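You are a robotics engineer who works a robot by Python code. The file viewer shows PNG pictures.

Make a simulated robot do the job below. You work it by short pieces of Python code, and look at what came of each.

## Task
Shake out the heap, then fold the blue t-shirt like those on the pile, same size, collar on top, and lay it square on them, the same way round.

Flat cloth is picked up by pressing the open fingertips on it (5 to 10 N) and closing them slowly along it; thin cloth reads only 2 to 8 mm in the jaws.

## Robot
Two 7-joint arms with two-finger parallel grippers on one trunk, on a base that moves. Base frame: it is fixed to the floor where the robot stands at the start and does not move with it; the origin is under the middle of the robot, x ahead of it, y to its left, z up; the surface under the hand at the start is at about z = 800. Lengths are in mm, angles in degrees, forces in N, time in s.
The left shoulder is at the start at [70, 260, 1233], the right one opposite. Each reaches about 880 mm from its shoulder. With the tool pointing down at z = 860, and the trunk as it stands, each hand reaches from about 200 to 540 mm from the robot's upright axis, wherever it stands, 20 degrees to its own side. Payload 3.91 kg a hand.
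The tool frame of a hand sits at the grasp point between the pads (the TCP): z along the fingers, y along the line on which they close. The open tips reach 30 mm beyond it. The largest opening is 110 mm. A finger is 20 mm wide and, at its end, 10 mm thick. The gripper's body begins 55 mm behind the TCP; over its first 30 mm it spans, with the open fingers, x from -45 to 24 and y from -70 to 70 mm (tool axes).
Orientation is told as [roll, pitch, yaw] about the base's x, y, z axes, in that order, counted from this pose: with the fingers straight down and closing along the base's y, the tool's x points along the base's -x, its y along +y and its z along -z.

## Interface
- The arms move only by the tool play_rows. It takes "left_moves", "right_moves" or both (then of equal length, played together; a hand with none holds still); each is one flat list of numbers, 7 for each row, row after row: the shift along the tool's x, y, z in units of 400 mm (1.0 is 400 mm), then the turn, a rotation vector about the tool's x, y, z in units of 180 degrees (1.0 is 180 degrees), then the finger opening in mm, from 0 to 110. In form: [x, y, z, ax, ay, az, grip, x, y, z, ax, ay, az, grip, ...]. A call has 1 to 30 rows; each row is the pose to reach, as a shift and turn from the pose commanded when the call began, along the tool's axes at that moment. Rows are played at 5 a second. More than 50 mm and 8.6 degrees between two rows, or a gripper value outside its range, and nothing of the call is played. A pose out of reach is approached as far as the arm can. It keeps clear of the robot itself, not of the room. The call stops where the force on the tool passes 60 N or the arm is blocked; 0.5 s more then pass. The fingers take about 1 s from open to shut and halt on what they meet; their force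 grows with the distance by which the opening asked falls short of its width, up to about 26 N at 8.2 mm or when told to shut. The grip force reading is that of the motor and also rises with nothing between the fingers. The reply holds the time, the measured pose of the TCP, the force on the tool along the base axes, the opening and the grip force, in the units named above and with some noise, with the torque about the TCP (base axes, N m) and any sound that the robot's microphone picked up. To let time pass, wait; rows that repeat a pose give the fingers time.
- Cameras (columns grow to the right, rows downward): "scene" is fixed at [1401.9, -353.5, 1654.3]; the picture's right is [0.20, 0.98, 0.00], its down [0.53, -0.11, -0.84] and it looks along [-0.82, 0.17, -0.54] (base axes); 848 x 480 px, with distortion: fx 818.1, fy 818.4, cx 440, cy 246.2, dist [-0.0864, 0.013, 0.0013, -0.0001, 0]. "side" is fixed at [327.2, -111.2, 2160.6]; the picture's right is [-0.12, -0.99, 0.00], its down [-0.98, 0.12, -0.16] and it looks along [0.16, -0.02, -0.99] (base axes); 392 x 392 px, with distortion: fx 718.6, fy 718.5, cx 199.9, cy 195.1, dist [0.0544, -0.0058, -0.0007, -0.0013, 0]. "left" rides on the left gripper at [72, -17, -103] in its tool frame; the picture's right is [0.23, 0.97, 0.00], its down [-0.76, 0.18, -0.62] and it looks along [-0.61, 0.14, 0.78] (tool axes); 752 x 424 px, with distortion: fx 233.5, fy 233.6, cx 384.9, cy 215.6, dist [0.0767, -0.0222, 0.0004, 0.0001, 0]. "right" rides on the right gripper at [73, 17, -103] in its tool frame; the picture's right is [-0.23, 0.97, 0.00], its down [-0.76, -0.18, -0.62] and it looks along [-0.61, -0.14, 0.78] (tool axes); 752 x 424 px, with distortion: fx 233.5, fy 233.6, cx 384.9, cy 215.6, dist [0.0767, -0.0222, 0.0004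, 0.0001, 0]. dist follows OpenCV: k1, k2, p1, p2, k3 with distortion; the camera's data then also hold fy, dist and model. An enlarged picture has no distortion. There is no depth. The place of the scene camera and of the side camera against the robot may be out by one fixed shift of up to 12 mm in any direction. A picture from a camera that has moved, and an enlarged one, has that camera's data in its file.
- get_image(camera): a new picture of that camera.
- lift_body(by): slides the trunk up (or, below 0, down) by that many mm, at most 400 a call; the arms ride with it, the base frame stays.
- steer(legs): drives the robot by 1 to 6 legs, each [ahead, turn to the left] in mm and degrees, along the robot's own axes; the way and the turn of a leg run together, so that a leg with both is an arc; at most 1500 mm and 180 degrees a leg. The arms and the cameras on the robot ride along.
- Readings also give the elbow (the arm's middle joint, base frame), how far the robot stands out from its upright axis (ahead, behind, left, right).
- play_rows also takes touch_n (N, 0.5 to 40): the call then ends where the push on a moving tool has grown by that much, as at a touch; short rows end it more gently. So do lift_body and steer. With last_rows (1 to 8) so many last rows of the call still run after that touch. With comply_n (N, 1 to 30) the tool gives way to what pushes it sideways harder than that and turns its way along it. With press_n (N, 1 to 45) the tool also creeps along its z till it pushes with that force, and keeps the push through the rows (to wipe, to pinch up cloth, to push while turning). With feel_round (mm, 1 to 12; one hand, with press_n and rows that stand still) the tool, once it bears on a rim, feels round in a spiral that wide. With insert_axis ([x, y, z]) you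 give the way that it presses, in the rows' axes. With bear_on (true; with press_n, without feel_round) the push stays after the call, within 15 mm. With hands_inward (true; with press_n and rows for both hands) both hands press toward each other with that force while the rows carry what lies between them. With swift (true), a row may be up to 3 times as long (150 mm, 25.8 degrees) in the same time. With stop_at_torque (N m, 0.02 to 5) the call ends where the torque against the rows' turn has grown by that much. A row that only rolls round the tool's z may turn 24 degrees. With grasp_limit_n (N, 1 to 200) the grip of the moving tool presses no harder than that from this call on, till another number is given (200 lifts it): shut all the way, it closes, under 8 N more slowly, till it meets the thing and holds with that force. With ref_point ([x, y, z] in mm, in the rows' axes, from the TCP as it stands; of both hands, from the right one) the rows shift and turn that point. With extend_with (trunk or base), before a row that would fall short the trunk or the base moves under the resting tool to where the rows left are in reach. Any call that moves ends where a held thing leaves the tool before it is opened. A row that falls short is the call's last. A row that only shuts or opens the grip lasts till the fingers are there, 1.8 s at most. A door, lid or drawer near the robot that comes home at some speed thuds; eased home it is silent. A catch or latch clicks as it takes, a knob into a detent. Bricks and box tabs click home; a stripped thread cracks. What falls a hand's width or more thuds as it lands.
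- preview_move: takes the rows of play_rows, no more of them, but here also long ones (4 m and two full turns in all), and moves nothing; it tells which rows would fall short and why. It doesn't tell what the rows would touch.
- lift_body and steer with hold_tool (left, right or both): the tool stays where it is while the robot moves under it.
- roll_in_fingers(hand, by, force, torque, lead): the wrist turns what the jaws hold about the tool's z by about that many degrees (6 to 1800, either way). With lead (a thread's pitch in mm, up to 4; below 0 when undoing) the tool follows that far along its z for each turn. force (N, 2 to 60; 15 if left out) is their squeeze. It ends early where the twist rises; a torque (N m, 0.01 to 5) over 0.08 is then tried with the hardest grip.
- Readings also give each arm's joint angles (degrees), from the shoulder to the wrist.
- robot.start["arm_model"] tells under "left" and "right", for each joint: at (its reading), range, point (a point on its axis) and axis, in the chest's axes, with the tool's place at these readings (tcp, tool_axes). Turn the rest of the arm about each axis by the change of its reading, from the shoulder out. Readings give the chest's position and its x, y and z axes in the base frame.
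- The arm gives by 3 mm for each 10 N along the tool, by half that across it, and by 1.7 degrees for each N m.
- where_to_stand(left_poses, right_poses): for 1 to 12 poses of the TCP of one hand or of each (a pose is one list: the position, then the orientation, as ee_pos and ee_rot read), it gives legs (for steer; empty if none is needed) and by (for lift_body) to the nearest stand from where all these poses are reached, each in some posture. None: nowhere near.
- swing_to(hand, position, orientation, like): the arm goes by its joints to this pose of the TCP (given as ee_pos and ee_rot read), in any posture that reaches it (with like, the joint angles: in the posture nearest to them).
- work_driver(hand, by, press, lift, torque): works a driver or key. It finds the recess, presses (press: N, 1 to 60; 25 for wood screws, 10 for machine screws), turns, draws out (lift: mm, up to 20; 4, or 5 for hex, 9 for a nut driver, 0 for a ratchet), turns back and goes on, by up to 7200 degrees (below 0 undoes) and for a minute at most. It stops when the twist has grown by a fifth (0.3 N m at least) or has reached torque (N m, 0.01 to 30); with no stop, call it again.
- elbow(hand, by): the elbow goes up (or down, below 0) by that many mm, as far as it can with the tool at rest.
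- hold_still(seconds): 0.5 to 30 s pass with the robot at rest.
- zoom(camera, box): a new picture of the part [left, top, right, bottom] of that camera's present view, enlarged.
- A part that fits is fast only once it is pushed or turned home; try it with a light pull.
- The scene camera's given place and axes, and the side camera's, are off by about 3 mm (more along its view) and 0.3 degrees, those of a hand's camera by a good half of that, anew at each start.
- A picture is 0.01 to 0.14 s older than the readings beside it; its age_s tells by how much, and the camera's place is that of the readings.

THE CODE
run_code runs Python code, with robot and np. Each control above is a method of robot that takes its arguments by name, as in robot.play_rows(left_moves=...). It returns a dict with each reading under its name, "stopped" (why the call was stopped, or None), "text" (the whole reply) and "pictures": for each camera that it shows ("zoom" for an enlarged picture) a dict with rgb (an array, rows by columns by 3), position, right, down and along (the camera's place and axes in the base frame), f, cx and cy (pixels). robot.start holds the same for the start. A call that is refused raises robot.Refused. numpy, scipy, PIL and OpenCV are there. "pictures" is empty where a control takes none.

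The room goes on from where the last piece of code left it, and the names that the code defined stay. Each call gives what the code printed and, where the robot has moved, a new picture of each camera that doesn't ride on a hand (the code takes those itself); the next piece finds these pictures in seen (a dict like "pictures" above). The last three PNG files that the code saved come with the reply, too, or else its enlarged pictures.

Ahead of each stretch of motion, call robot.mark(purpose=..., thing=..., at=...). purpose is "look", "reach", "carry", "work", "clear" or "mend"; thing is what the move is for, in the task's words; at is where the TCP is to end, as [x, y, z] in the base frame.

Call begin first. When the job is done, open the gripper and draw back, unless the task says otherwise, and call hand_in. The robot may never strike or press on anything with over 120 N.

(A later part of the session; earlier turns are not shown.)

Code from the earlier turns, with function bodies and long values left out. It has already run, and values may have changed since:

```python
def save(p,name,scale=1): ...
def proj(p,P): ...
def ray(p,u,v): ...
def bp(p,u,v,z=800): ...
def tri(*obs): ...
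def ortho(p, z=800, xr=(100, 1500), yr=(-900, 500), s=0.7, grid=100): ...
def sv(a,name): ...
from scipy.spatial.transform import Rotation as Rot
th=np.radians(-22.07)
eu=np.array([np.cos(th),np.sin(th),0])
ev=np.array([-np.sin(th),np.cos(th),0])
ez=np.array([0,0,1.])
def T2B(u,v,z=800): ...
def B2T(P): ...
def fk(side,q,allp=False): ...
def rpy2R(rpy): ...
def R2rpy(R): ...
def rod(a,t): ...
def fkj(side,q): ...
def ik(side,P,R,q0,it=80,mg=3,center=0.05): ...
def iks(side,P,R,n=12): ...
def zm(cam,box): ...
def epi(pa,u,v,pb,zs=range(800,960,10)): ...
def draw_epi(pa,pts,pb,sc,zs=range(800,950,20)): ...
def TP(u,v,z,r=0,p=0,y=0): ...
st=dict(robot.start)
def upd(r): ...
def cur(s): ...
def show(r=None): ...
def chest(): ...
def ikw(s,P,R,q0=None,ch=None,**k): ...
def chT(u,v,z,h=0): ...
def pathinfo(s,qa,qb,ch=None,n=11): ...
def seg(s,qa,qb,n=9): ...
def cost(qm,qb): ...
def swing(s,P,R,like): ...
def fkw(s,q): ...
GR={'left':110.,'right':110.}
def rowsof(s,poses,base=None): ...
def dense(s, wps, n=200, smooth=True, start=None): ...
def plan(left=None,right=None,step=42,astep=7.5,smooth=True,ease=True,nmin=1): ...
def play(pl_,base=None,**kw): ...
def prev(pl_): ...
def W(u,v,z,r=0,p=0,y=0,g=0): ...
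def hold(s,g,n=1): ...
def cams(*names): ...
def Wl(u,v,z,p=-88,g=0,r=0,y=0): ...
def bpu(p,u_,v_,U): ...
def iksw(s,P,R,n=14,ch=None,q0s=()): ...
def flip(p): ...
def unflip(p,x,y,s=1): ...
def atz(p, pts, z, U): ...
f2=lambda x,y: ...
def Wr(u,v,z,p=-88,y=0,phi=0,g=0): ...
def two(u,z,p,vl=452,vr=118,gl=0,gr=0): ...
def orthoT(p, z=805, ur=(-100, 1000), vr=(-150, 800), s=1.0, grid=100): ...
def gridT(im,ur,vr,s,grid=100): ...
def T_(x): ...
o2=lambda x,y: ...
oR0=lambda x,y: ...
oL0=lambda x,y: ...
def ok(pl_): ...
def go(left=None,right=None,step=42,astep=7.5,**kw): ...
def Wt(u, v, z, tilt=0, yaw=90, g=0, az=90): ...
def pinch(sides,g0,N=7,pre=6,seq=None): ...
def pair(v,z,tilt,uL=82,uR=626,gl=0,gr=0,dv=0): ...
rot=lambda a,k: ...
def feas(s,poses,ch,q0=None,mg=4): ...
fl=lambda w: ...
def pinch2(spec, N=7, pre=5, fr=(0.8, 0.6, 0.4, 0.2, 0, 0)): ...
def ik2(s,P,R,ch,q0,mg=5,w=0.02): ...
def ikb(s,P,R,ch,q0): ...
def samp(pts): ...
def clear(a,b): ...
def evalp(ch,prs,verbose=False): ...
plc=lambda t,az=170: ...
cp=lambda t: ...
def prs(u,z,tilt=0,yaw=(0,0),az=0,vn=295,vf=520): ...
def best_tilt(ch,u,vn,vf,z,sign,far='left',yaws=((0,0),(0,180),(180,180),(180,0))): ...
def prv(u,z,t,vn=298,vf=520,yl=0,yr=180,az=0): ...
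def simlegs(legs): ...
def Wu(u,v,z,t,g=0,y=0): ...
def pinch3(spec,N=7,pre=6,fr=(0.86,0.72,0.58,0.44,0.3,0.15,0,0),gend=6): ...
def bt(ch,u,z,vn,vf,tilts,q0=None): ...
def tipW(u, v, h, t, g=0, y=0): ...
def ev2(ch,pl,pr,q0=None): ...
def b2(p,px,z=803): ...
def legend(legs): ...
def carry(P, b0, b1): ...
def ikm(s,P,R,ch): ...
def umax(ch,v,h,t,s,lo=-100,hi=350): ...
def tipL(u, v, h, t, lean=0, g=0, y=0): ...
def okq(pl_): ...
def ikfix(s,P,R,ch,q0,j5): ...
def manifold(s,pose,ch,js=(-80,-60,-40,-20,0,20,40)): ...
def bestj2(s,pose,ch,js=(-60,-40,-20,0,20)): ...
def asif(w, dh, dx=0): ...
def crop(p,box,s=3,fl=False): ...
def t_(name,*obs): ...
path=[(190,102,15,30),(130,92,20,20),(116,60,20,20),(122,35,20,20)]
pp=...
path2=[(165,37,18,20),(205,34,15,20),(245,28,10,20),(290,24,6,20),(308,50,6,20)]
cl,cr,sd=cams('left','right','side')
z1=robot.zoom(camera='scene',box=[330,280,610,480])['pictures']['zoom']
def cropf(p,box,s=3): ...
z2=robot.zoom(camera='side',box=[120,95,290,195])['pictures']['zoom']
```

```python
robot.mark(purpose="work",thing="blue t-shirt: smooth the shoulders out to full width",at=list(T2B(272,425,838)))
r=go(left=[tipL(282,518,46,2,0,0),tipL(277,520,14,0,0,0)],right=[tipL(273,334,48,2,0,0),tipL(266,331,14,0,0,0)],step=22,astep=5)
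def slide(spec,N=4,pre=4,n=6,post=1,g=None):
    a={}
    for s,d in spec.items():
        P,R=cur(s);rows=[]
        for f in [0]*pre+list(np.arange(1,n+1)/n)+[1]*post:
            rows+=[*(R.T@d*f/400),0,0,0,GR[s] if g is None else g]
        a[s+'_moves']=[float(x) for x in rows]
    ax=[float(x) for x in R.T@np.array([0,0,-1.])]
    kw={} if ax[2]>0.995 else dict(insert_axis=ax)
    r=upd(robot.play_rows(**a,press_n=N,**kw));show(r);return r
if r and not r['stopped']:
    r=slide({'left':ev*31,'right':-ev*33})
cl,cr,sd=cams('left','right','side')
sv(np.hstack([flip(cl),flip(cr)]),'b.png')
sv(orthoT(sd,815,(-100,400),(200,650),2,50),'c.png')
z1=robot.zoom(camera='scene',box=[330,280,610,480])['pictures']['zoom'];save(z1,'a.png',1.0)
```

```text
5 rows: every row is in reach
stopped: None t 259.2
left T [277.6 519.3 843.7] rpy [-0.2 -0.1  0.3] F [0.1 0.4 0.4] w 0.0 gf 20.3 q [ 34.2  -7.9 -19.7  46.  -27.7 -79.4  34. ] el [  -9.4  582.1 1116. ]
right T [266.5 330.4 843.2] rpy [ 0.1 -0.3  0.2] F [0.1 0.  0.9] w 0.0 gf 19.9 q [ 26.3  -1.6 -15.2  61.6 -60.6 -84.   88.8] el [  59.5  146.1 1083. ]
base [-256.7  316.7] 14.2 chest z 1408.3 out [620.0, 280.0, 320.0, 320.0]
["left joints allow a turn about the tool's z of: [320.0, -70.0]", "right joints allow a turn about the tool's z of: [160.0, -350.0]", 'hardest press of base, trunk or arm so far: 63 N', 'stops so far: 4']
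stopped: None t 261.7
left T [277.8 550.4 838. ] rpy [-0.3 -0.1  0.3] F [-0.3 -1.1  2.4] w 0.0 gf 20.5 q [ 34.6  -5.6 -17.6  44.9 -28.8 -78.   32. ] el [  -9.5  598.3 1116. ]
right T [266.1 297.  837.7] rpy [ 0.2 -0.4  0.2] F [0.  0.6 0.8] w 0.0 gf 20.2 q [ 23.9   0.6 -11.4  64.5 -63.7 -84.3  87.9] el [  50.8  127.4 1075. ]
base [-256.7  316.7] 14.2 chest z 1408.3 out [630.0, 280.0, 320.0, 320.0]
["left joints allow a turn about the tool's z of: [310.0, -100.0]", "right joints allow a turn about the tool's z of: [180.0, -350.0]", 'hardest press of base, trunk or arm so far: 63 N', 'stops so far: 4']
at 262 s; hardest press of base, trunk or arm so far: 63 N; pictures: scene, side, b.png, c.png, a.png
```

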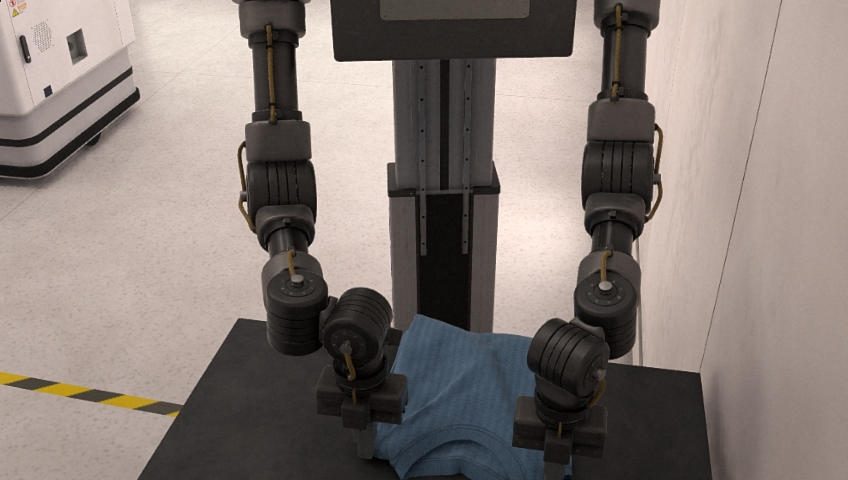

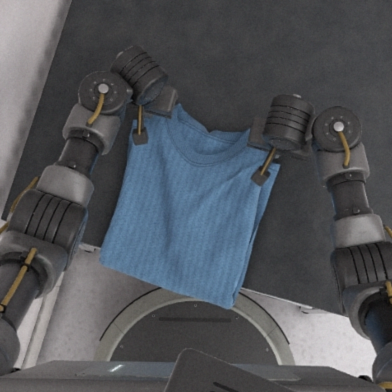

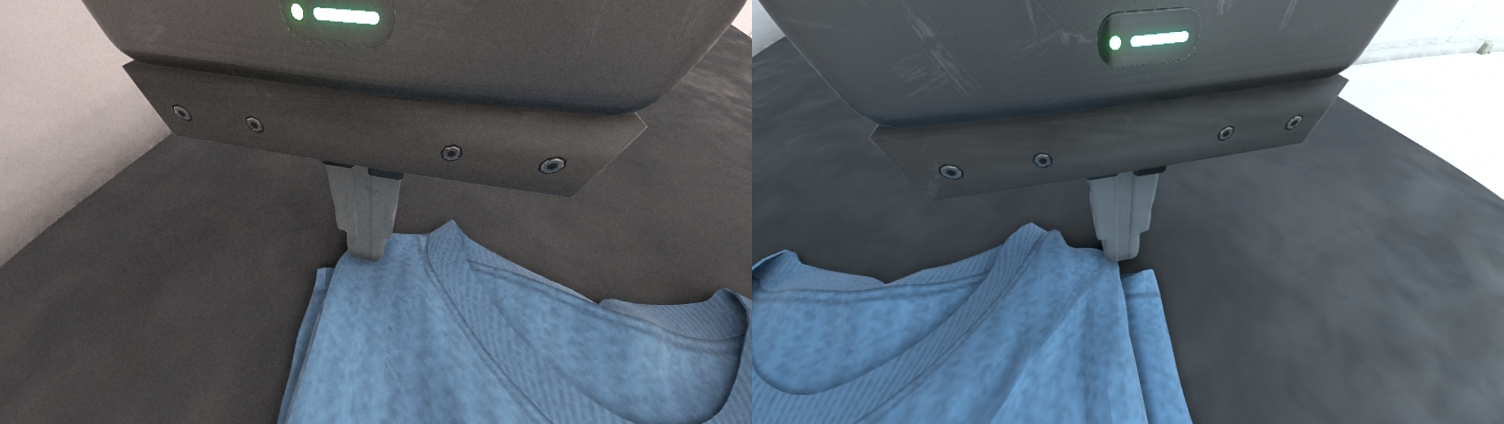

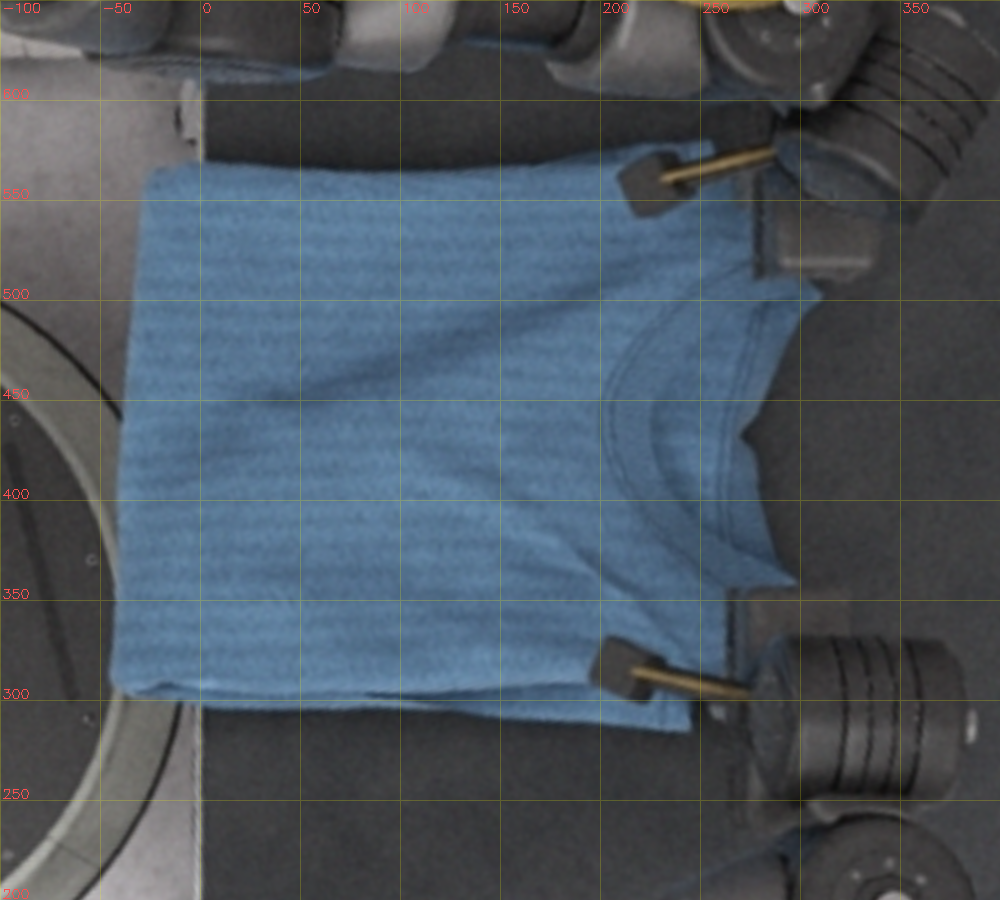

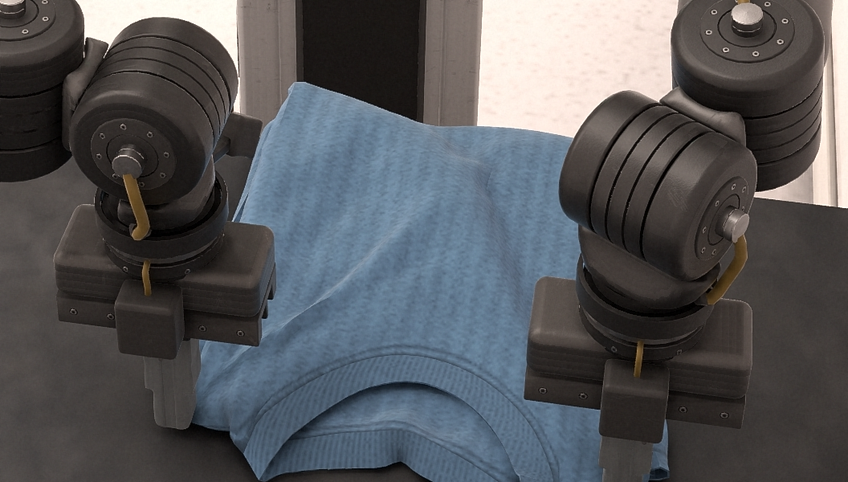

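```python
robot.mark(purpose="reach",thing="folded blue t-shirt: both corners of the collar end, all layers",at=list(T2B(220,433,840)))
r=go(left=[tipL(276,550,32,4,0,6),tipL(255,540,55,16,0,36),tipL(238,532,48,24,0,48)],right=[tipL(265,298,32,4,0,6),tipL(245,322,55,16,0,36),tipL(228,335,48,24,0,48)],step=24,astep=6)
cl,cr,sd=cams('left','right','side')
sv(np.hstack([flip(cl),flip(cr)]),'b.png')
sv(np.hstack([orthoT(cl,818,(140,330),(260,600),3,20),orthoT(cr,818,(140,330),(260,600),3,20)]),'c.png')
z1=robot.zoom(camera='scene',box=[330,280,610,480])['pictures']['zoom'];save(z1,'a.png',1.0)
```

```text
6 rows: every row is in reach
stopped: None t 263.7
left T [226.  532.  873.8] rpy [  0.2 -23.7  -0.3] F [-1.2 -0.1 -0.5] w 47.8 gf 0.1 q [ 16.    7.4 -32.9  86.7 -23.4 -72.3  42.9] el [-134.3  648.  1053. ]
right T [216.2 335.3 874.8] rpy [ -0.1 -23.7   0.1] F [0.3 0.5 0.9] w 48.0 gf 0.0 q [ 22.8  13.3 -51.3  91.8 -47.1 -83.8 111.4] el [  49.5   58.9 1071. ]
base [-256.7  316.7] 14.2 chest z 1408.3 out [550.0, 280.0, 360.0, 400.0]
["left joints allow a turn about the tool's z of: [330.0, -110.0]", "right joints allow a turn about the tool's z of: [190.0, -360.0]", 'hardest press of base, trunk or arm so far: 63 N', 'stops so far: 4']
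at 264 s; hardest press of base, trunk or arm so far: 63 N; pictures: scene, side, b.png, c.png, a.png
```

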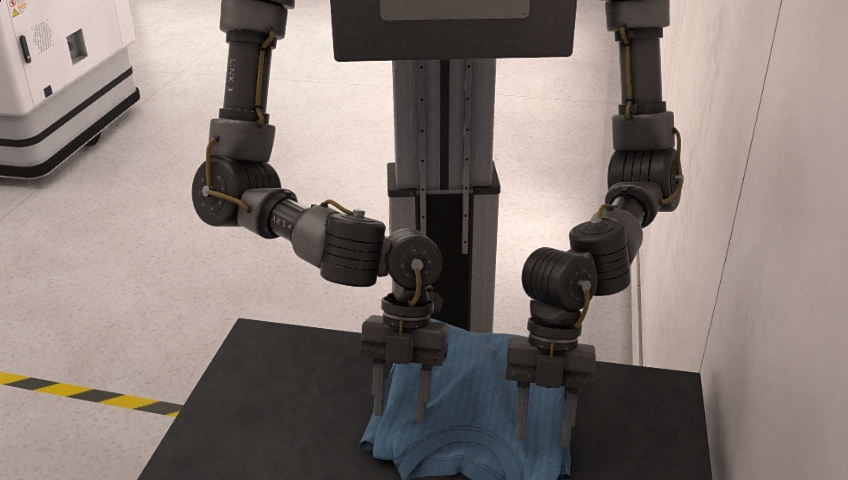

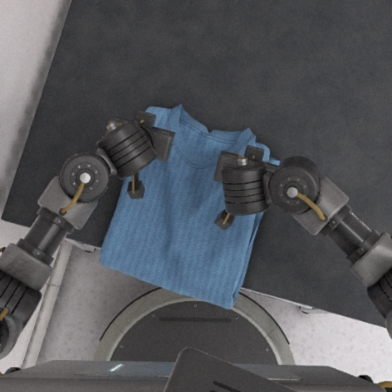

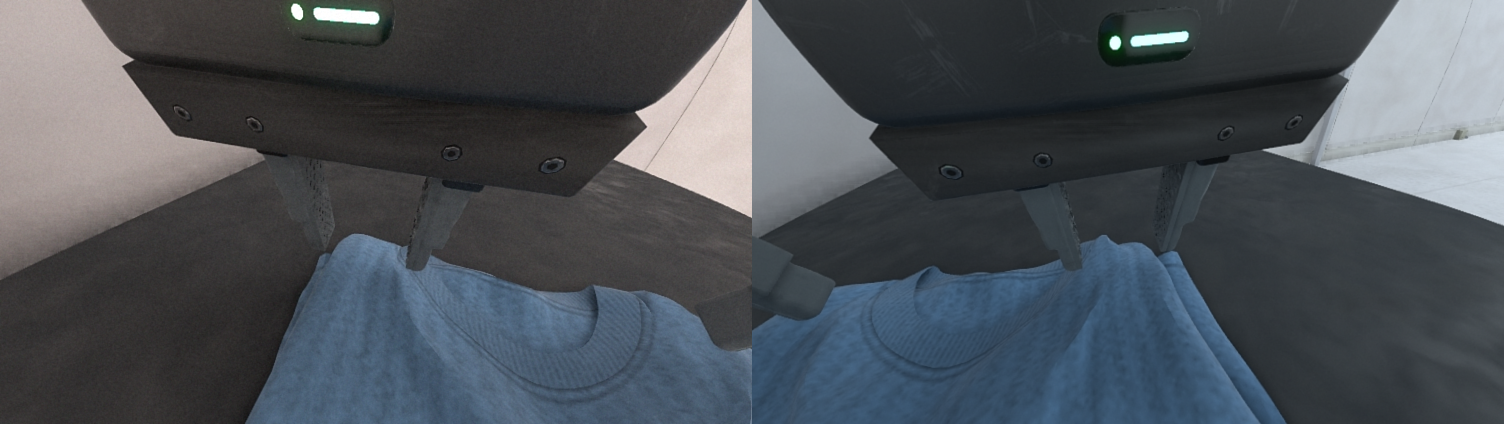

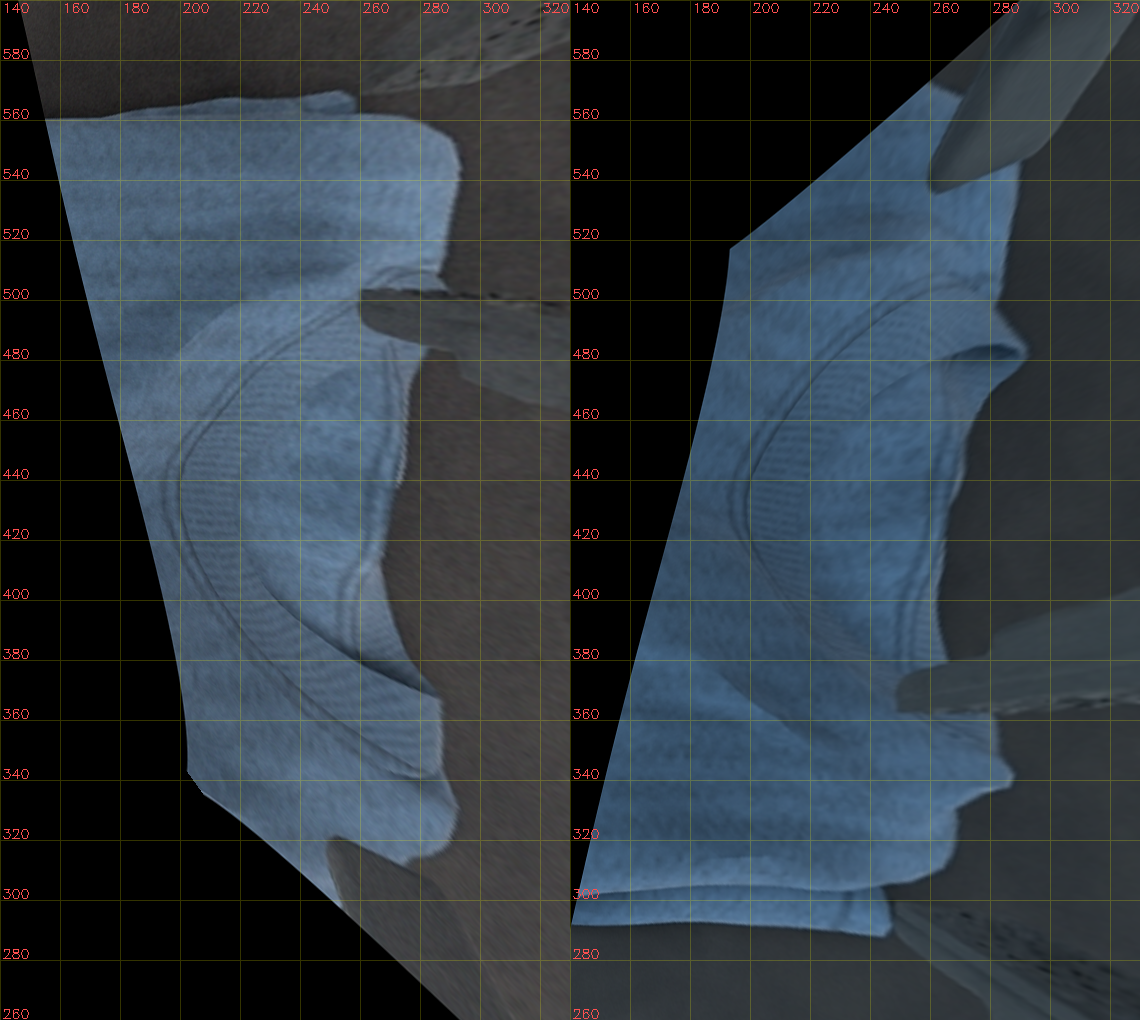

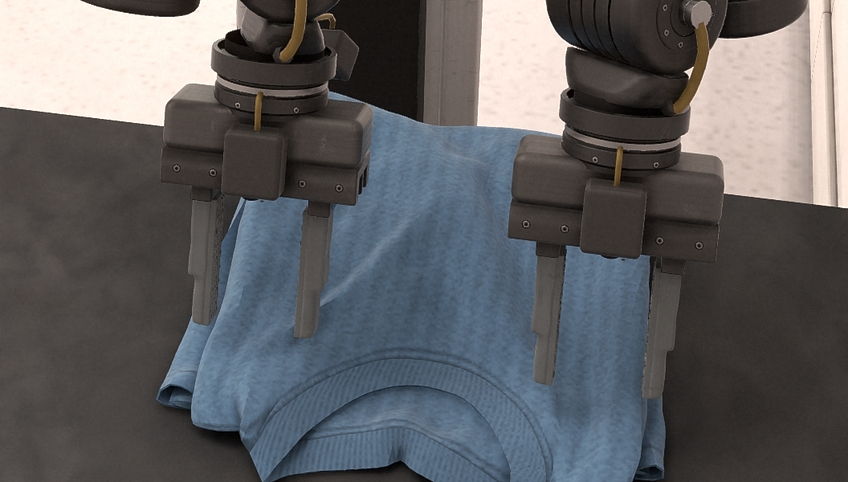

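```python
r=go(left=[tipL(238,528,20,24,0,48)],right=[tipL(226,336,20,24,0,48)],step=14,astep=6)
if r and not r['stopped']:
    r=pinch3({'left':(48,-ev*0.85),'right':(48,ev*0.85)},N=8,pre=7,gend=12)
cl,cr=cams('left','right')
sv(np.hstack([flip(cl),flip(cr)]),'b.png')
z1=robot.zoom(camera='scene',box=[330,280,610,480])['pictures']['zoom'];save(z1,'a.png',1.0)
```

```text
3 rows: every row is in reach
stopped: None t 264.8
left T [225.9 528.  847.3] rpy [  0.3 -24.1   0.1] F [-1.3 -0.2  0.2] w 48.0 gf 0.2 q [ 17.1   8.6 -38.6  82.  -17.8 -67.1  43.2] el [-130.3  654.  1055. ]
right T [213.8 336.1 848. ] rpy [ -0.2 -24.3   0.1] F [0.1 0.4 1. ] w 48.1 gf 0.1 q [ 26.9  15.5 -62.6  87.8 -39.  -78.3 113.7] el [  70.1   53.3 1083. ]
base [-256.8  316.7] 14.2 chest z 1408.4 out [550.0, 280.0, 370.0, 410.0]
["left joints allow a turn about the tool's z of: [330.0, -90.0]", "right joints allow a turn about the tool's z of: [180.0, -360.0]", 'hardest press of base, trunk or arm so far: 63 N', 'stops so far: 4']
stopped: None t 272.8
left T [225.7 513.3 838.4] rpy [  0.1 -24.4   0.2] F [-1.   0.7  7.8] w 8.7 gf 8.7 q [ 17.7   7.8 -41.8  79.7 -14.5 -65.5  43.1] el [-125.8  648.2 1056. ]
right T [213.3 350.9 839.1] rpy [  0.2 -24.1  -0.2] F [-1.4 -0.9  7.8] w 8.5 gf 5.6 q [ 28.5  13.7 -65.6  84.2 -35.8 -76.4 113.3] el [  75.3   67.2 1085. ]
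base [-256.7  316.7] 14.2 chest z 1408.4 out [540.0, 280.0, 370.0, 400.0]
["left joints allow a turn about the tool's z of: [330.0, -80.0]", "right joints allow a turn about the tool's z of: [170.0, -360.0]", 'hardest press of base, trunk or arm so far: 63 N', 'stops so far: 4']
at 273 s; hardest press of base, trunk or arm so far: 63 N; pictures: scene, side, b.png, a.png
```

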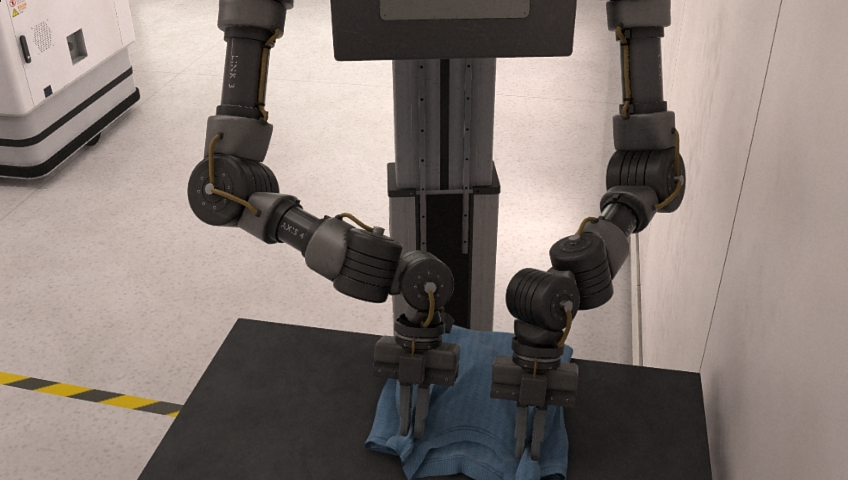

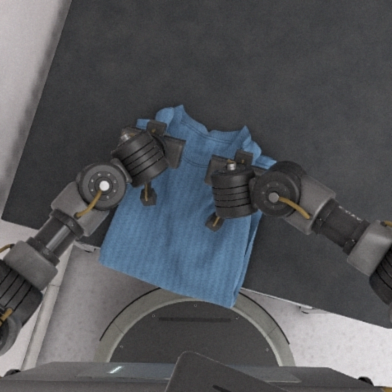

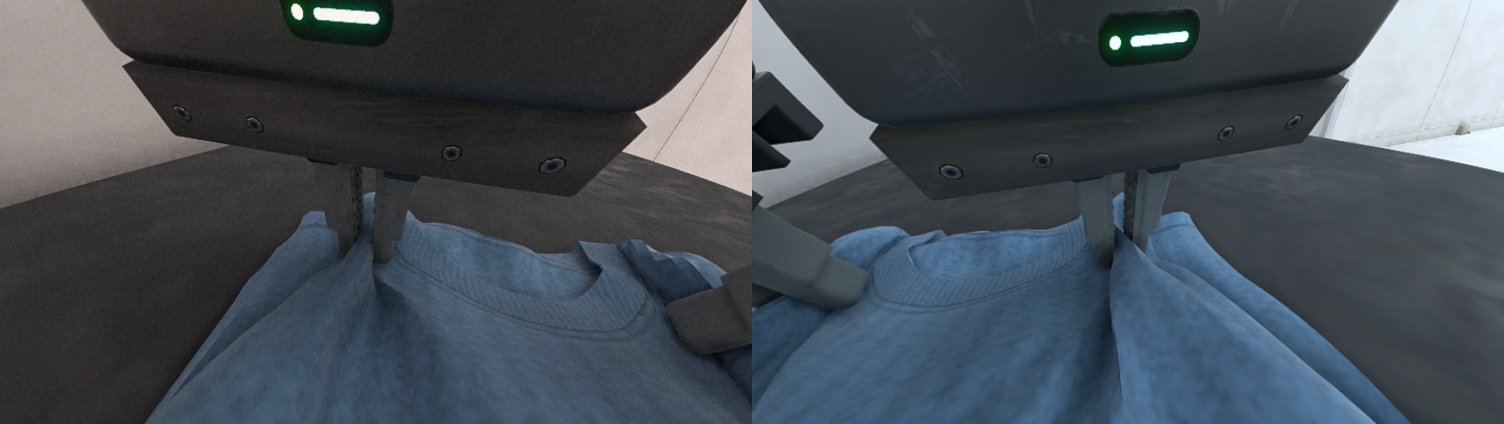

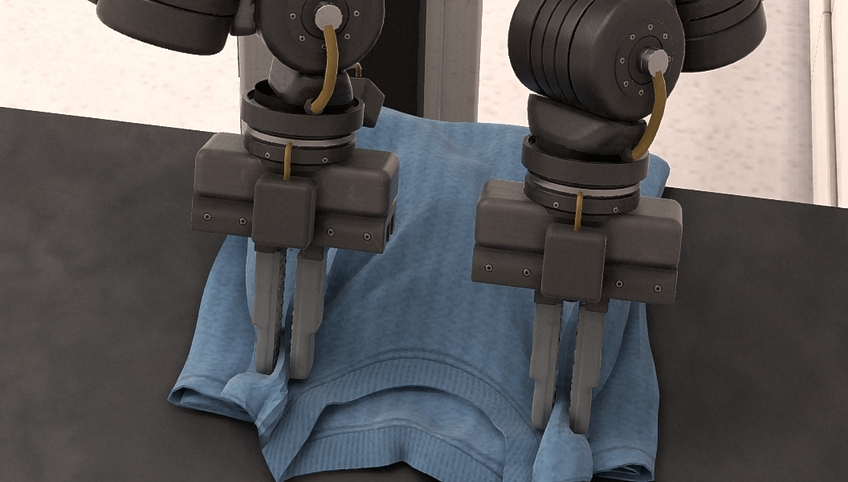

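```python
robot.mark(purpose="mend",thing="folded blue t-shirt: undo the pinch that took only the upper half",at=list(T2B(220,433,840)))
def unpinch(spec,g1,g0=9,n=5,dz=0,**kw):
    a={}
    for s,d in spec.items():
        P,R=cur(s);rows=[]
        for k in range(1,n+1):
            g=g0+(g1-g0)*k/n;sh=R.T@(d*(g-g0)/2+ez*dz*k/n)
            rows+=[*(sh/400),0,0,0,g]
        a[s+'_moves']=[float(x) for x in rows]
    r=upd(robot.play_rows(**a,**kw))
    for s in spec:GR[s]=g1
    show(r);return r
r=unpinch({'left':ev*0.85,'right':-ev*0.9},50,dz=-1.0)
cl,cr=cams('left','right')
sv(np.hstack([flip(cl),flip(cr)]),'b.png')
z1=robot.zoom(camera='scene',box=[330,280,610,480])['pictures']['zoom'];save(z1,'a.png',1.0)
```

```text
stopped: None t 274.2
left T [225.9 528.5 837.6] rpy [ -0.6 -24.6   0.5] F [-1.9 -1.7  9.3] w 50.1 gf 0.3 q [ 17.    8.7 -38.9  80.  -16.8 -64.3  42.7] el [-131.6  654.5 1055. ]
right T [213.6 333.9 838.4] rpy [  0.4 -24.1  -0.3] F [0.4 1.9 6.9] w 50.3 gf 0.5 q [ 27.6  16.1 -65.   86.4 -35.9 -75.9 113.1] el [  72.6   49.9 1085. ]
base [-256.7  316.7] 14.2 chest z 1408.4 out [550.0, 280.0, 380.0, 420.0]
["left joints allow a turn about the tool's z of: [330.0, -90.0]", "right joints allow a turn about the tool's z of: [170.0, -360.0]", 'hardest press of base, trunk or arm so far: 63 N', 'stops so far: 4']
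at 275 s; hardest press of base, trunk or arm so far: 63 N; pictures: scene, side, b.png, a.png
```

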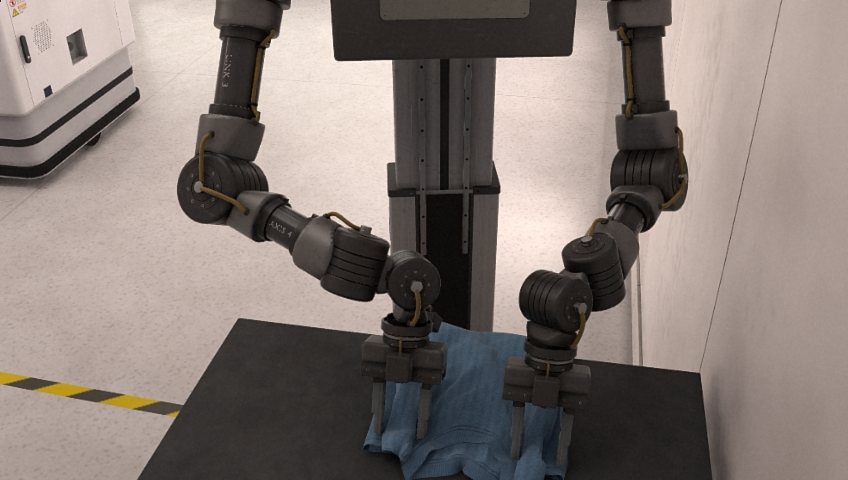

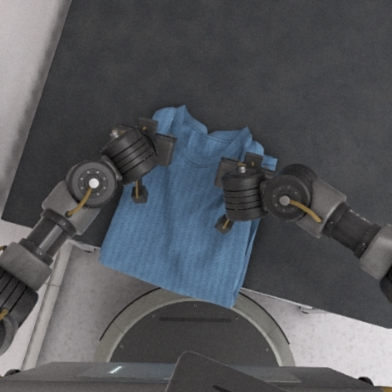

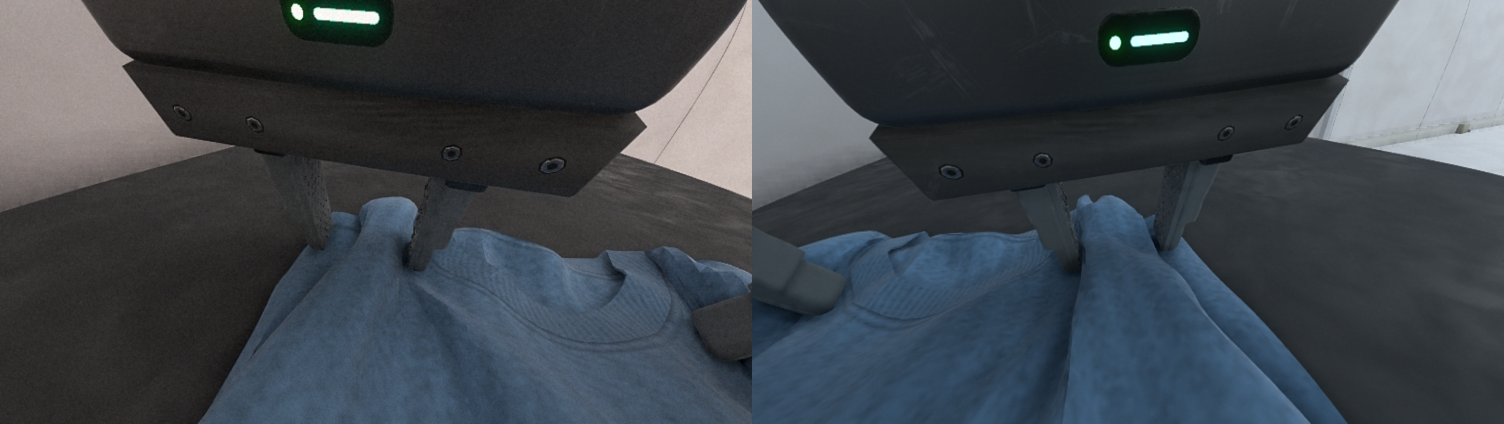

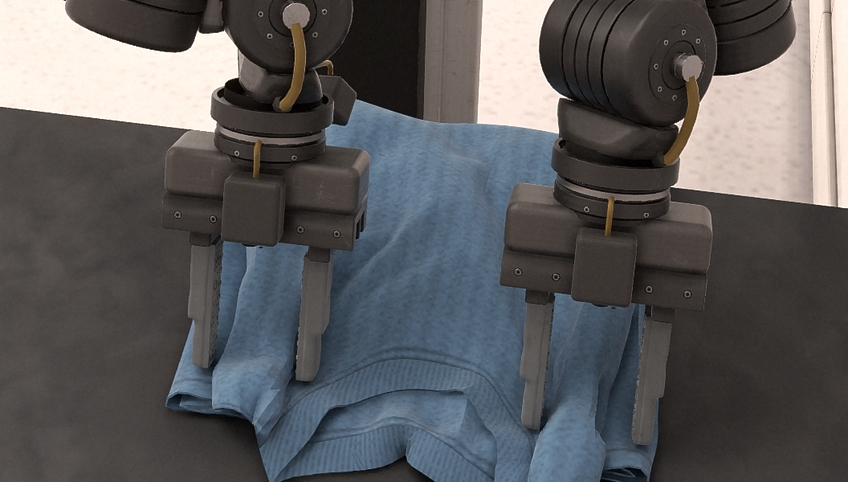

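```python
def inW(s,u,vin,h,t,lam,g):
    # pose by the inner finger: its tip centre at (u, face vin, 800+h); lam = lean that lowers the outer finger
    sg=1 if s=='right' else -1
    R=Rot.from_rotvec(eu*np.radians(sg*lam)).as_matrix()@Wu(u,vin,900,t,g,0)[1]
    y=R[:,1]*np.sign(R[:,1]@ev)*sg
    tip=T2B(u,vin+sg*5,800+h)-(g/2+5)*y
    return (tip-30*R[:,2],R,g)
r=go(left=[inW('left',237,504,26,22,1,54),inW('left',231,508,30,12,4.2,70)],right=[inW('right',225,358,26,22,1,54),inW('right',218,354,30,12,4.0,74)],step=12,astep=5)
cl,cr=cams('left','right')
sv(np.hstack([flip(cl),flip(cr)]),'b.png')
sv(np.hstack([orthoT(cl,806,(140,330),(260,600),3,20),orthoT(cr,806,(140,330),(260,600),3,20)]),'c.png')
z1=robot.zoom(camera='scene',box=[330,280,610,480])['pictures']['zoom'];save(z1,'a.png',1.0)
```

```text
5 rows: every row is in reach
stopped: None t 277.6
left T [224.8 546.7 851.8] rpy [ -3.8 -11.6   0.9] F [-0.6 -0.1  0. ] w 69.8 gf 0.0 q [ 17.7  -1.2 -14.5  75.2 -37.4 -78.7  38.5] el [-108.1  604.7 1058. ]
right T [212.2 314.4 853.4] rpy [  3.6 -11.9  -0.7] F [0.4 0.3 0.8] w 74.1 gf 0.0 q [ 16.7   7.9 -29.1  85.9 -65.1 -79.7 108.1] el [  15.1   77.3 1055. ]
base [-256.7  316.7] 14.2 chest z 1408.6 out [560.0, 280.0, 320.0, 370.0]
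["left joints allow a turn about the tool's z of: [320.0, -100.0]", "right joints allow a turn about the tool's z of: [190.0, -360.0]", 'hardest press of base, trunk or arm so far: 63 N', 'stops so far: 4']
at 278 s; hardest press of base, trunk or arm so far: 63 N; pictures: scene, side, b.png, c.png, a.png
```

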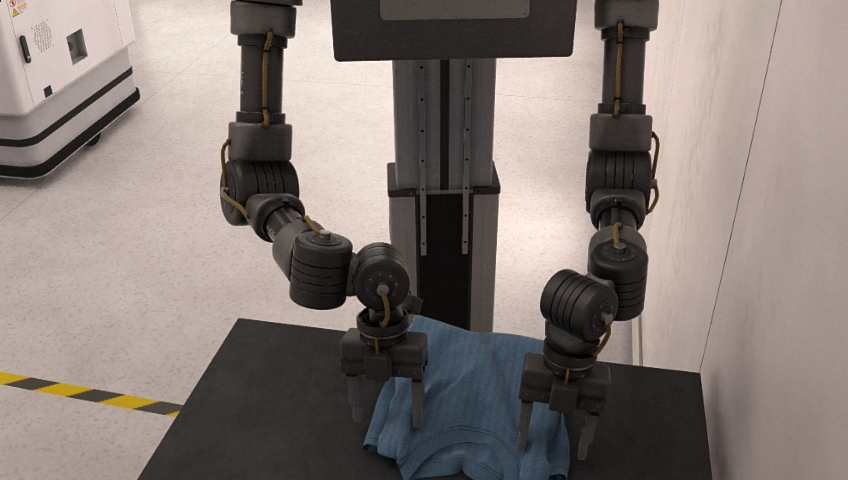

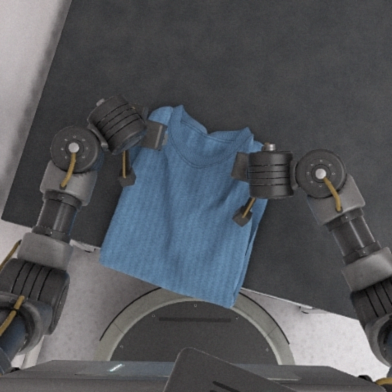

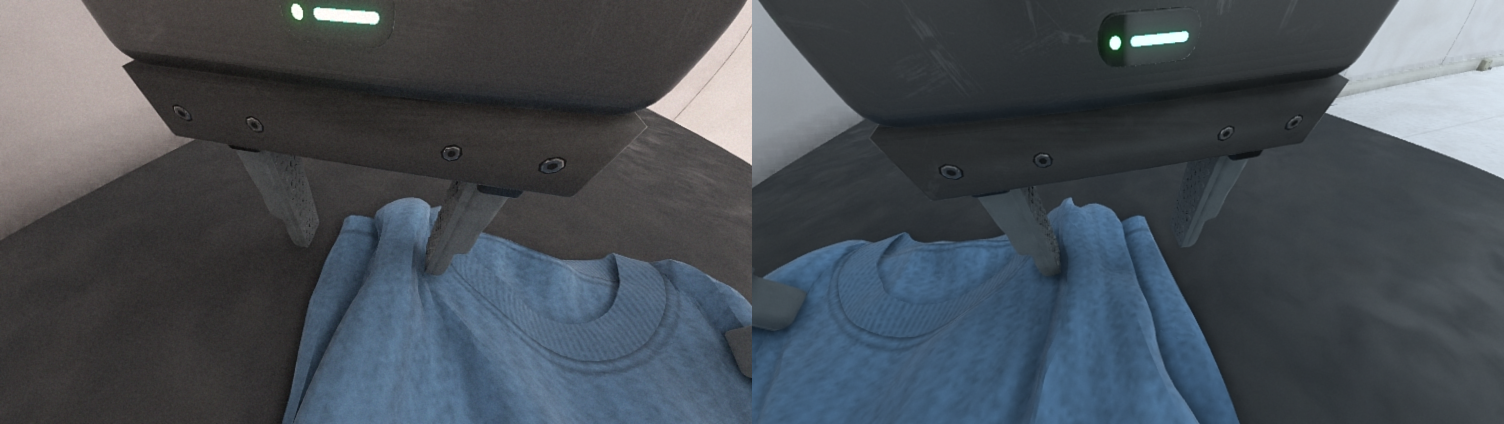

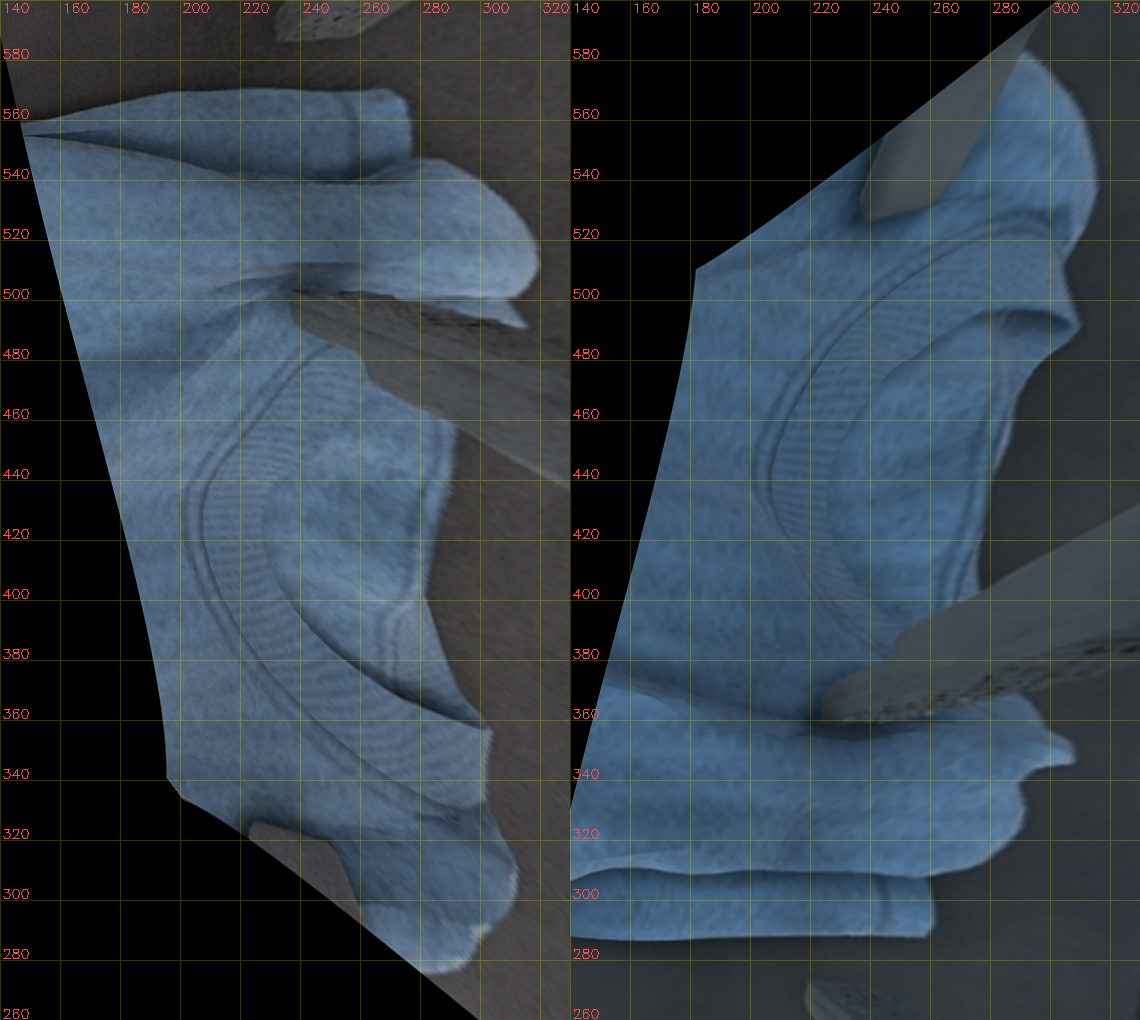

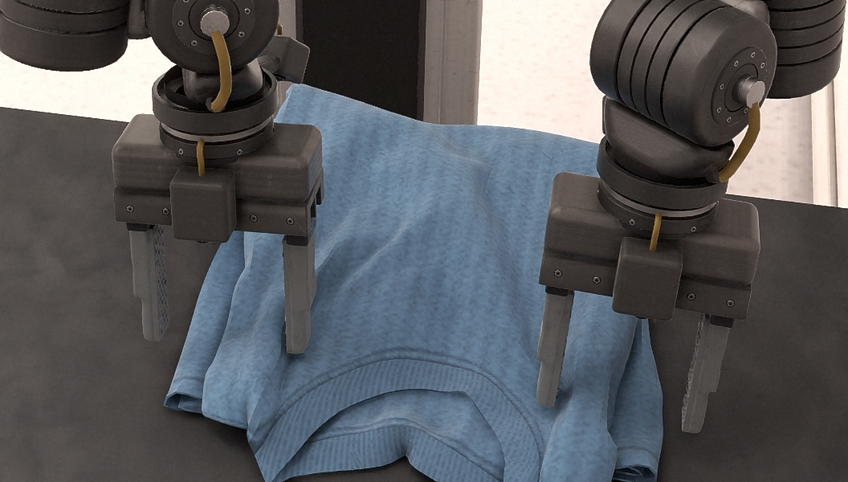

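```python
robot.mark(purpose="reach",thing="folded blue t-shirt: both corners of the collar end, all layers",at=list(T2B(218,433,838)))
S={'left':(231,508,70,-1),'right':(218,354,74,1)}
lamf=lambda g:np.degrees(np.arcsin(min(5.8/(g+10),np.sin(np.radians(10)))))
r=go(left=[inW('left',231,508,15,12,lamf(70),70)],right=[inW('right',218,354,15,12,lamf(74),74)],step=12,astep=5)
fr=[1]*4+[.88,.76,.65,.54,.43,.32,.21,.1,0,0]
pp={}
for s,(u,vin,g0,sg) in S.items():
    L=[]
    for f in fr:
        g=g0*f;ge=max(g,12)
        P_,R_,_=inW(s,u,vin-sg*2*(1-f),15,12,lamf(ge),ge);L.append((P_,R_,g))
    pp[s]=L
if ok(pp):
    ax=[float(x) for x in cur('right')[1].T@np.array([0,0,-1.])];ax[1]=0.0
    r=play(pp,press_n=8,insert_axis=ax);show(r)
cl,cr=cams('left','right')
sv(np.hstack([flip(cl),flip(cr)]),'b.png')
z1=robot.zoom(camera='scene',box=[330,280,610,480])['pictures']['zoom'];save(z1,'a.png',1.0)
```

```text
2 rows: every row is in reach
stopped: None t 278.5
left T [224.4 545.5 841. ] rpy [ -4.  -12.    0.6] F [-0.6 -0.3 -0.2] w 69.8 gf 0.0 q [ 17.9  -0.3 -16.6  73.5 -35.8 -75.9  38.3] el [-109.1  609.7 1058. ]
right T [212.2 314.5 841.5] rpy [  4.  -11.8  -0.8] F [-0.7 -0.1  1.3] w 74.1 gf 0.2 q [ 17.7  10.2 -33.9  84.5 -59.5 -76.  107. ] el [  22.7   66.4 1059. ]
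base [-256.7  316.7] 14.2 chest z 1408.6 out [560.0, 280.0, 320.0, 380.0]
["left joints allow a turn about the tool's z of: [320.0, -90.0]", "right joints allow a turn about the tool's z of: [180.0, -360.0]", 'hardest press of base, trunk or arm so far: 63 N', 'stops so far: 4']
14 rows: every row is in reach
stopped: None t 281.7
left T [225.4 520.7 836.4] rpy [-10.3 -11.7   2.3] F [-0.9  2.   8.2] w 11.2 gf 26.5 q [ 17.5  -3.7 -11.4  70.6 -38.5 -73.3  37.4] el [-105.6  590.6 1058. ]
right T [210.5 342.3 837.1] rpy [ 10.6 -12.2  -2.2] F [-0.5 -1.1  7.9] w 9.6 gf 26.1 q [ 18.6  11.7 -39.9  84.2 -49.6 -67.8 104.6] el [  27.6   59.7 1061. ]
base [-256.7  316.7] 14.2 chest z 1408.6 out [550.0, 280.0, 320.0, 400.0]
["left joints allow a turn about the tool's z of: [320.0, -40.0]", "right joints allow a turn about the tool's z of: [160.0, -360.0]", 'hardest press of base, trunk or arm so far: 63 N', 'stops so far: 4']
at 282 s; hardest press of base, trunk or arm so far: 63 N; pictures: scene, side, b.png, a.png
```

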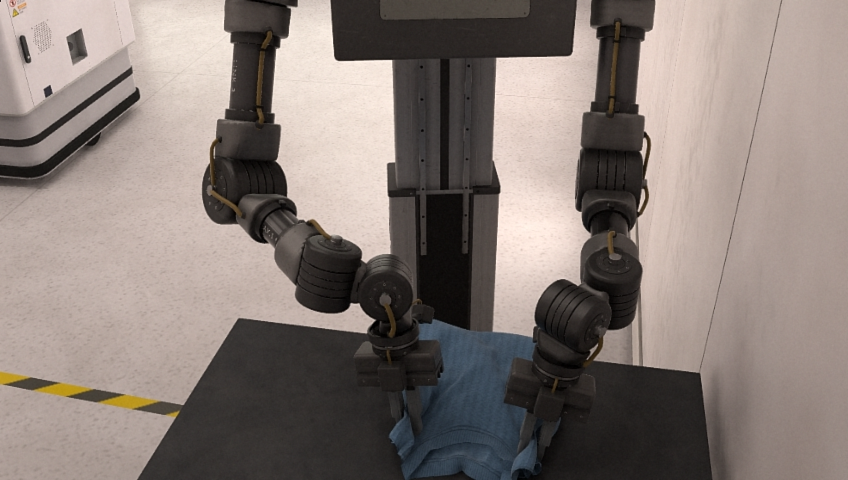

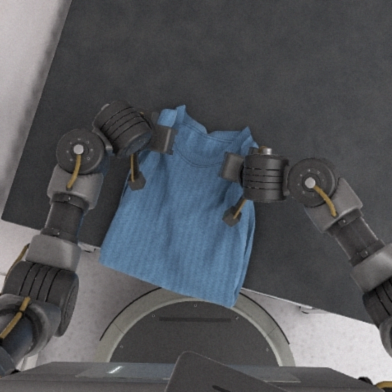

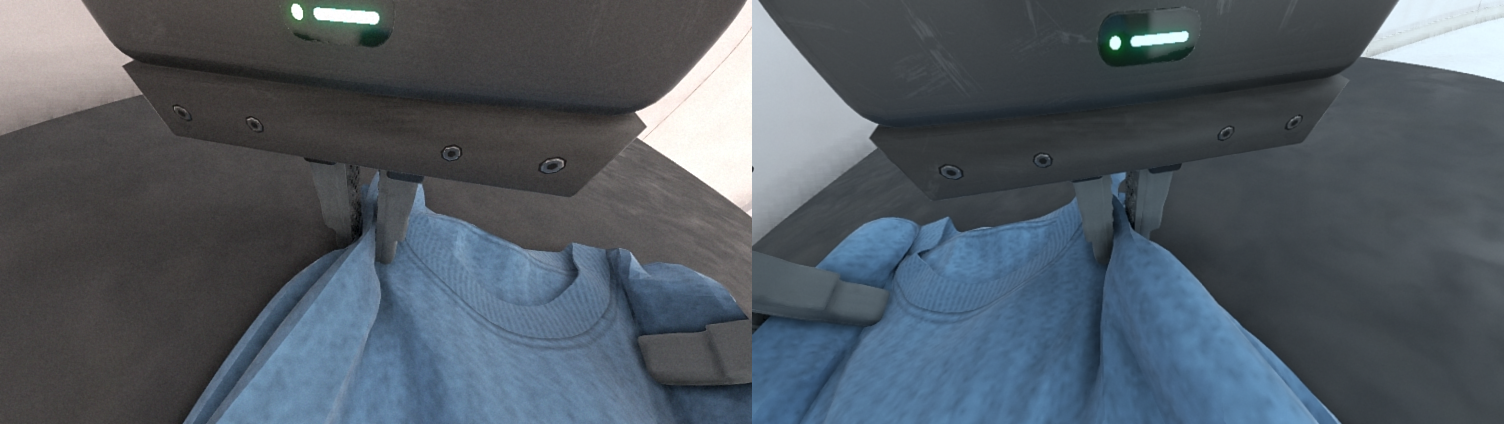

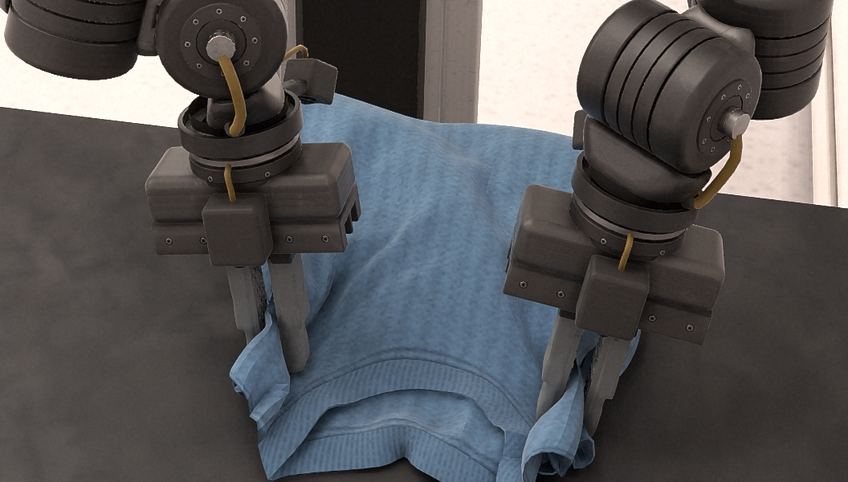

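```python
def baseT():
    x,y,h=st['robot x, y, heading'];u,v=B2T([x,y,0])[:2];return np.array([u,v,h-np.degrees(th)])
def asat(w,b):
    # the pose w as it would be relative to a base at table pose b, expressed for the base as it stands
    b0=baseT();Rz=Rot.from_euler('z',b0[2]-b[2],degrees=True).as_matrix()
    return (T2B(b0[0],b0[1],0)+Rz@(w[0]-T2B(b[0],b[1],0)),Rz@w[1],w[2])
def tipof(s):
    P,R=cur(s);return B2T(P+30*R[:,2])
print(tipof('left'),tipof('right'))
def pairW(u,v,z,t,yaw=0,lean=10,g=0,sk=6.5,half=83.5):
    # both hands: centre of the tips at (u,v,z), the whole pair turned by yaw about the vertical
    Rz=Rot.from_euler('z',yaw,degrees=True).as_matrix();c=T2B(u,v,z);out=[]
    for sg in(1,-1):
        P,R,_=tipL(u+sg*sk,v+sg*half,z-800,t,-sg*lean,g)
        out.append((c+Rz@(P-c),Rz@R,g))
    return out
def lay(tilts=(28,26,20,14,10,9,12)):
    pts=[(955,305),(962,270),(1010,235),(1070,190),(1130,130),(1175,65),(1198,14)]
    return [pairW(u,169.5,847+h,t,yaw=1.5) for (u,h),t in zip(pts,tilts)]
def test(seq):
    p=plan(left=[a[0] for a in seq],right=[a[1] for a in seq],step=45,astep=8)
    n=len(p['left']);idx=np.unique(np.linspace(0,n-1,min(n,30)).astype(int))
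    r=robot.preview_move(**{s+'_moves':rowsof(s,[q[i] for i in idx]) for s,q in p.items()})
    import re
    t=r['text']
    return n,('OK' if 'every row' in t else ' | '.join(re.findall(r'(\w+) hand would fall short: (row [\d, ]+)\(row \d+: ([^;]*);',t).__repr__().split('), (')))
up=[pairW(230,431.5,900,14),pairW(250,431.5,1020,22)]
for b in[(700,-150,30),(680,-200,36),(720,-200,40),(760,-220,45),(660,-150,30),(740,-160,36),(800,-250,52)]:
    print(b,test(up+[[asat(w,b) for w in pr] for pr in lay()]))
```

```text
[231.5 515.6 807.5] [217.  347.6 808.3]
(700, -150, 30) (21, "[('right', 'row 7, 8, 9, 10, 11, 12, 13, 14, 15, 16 ', 'joint 6 at its end (1 is at the shoulder)')]")
(680, -200, 36) (21, "[('left', 'row 20, 21 ', 'joint 3 at its end (1 is at the shoulder)' | 'right', 'row 7, 8, 9, 10, 11, 12, 13, 14, 15 ', 'joint 6 at its end (1 is at the shoulder)')]")
(720, -200, 40) (21, "[('left', 'row 21 ', 'joint 3 at its end (1 is at the shoulder)' | 'right', 'row 7, 8, 9, 10, 11, 12, 13, 14, 15, 16 ', 'joint 6 at its end (1 is at the shoulder)')]")
(760, -220, 45) (21, "[('left', 'row 21 ', 'joint 3 at its end (1 is at the shoulder)' | 'right', 'row 7, 8, 9, 10, 11, 12, 13, 14, 15, 16 ', 'joint 6 at its end (1 is at the shoulder)')]")
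(660, -150, 30) (21, "[('right', 'row 7, 8, 9, 10, 11, 12, 13, 14, 15 ', 'joint 6 at its end (1 is at the shoulder)')]")
(740, -160, 36) (22, "[('right', 'row 7, 8, 9, 10, 11, 12, 13, 14, 15, 16, 17 ', 'joint 6 at its end (1 is at the shoulder)')]")
(800, -250, 52) (22, "[('left', 'row 21, 22 ', 'joint 3 at its end (1 is at the shoulder)' | 'right', 'row 7, 8, 9, 10, 11, 12, 13, 14, 15, 16, 17 ', 'joint 6 at its end (1 is at the shoulder)')]")
at 282 s; hardest press of base, trunk or arm so far: 63 N; pictures: scene, side
```

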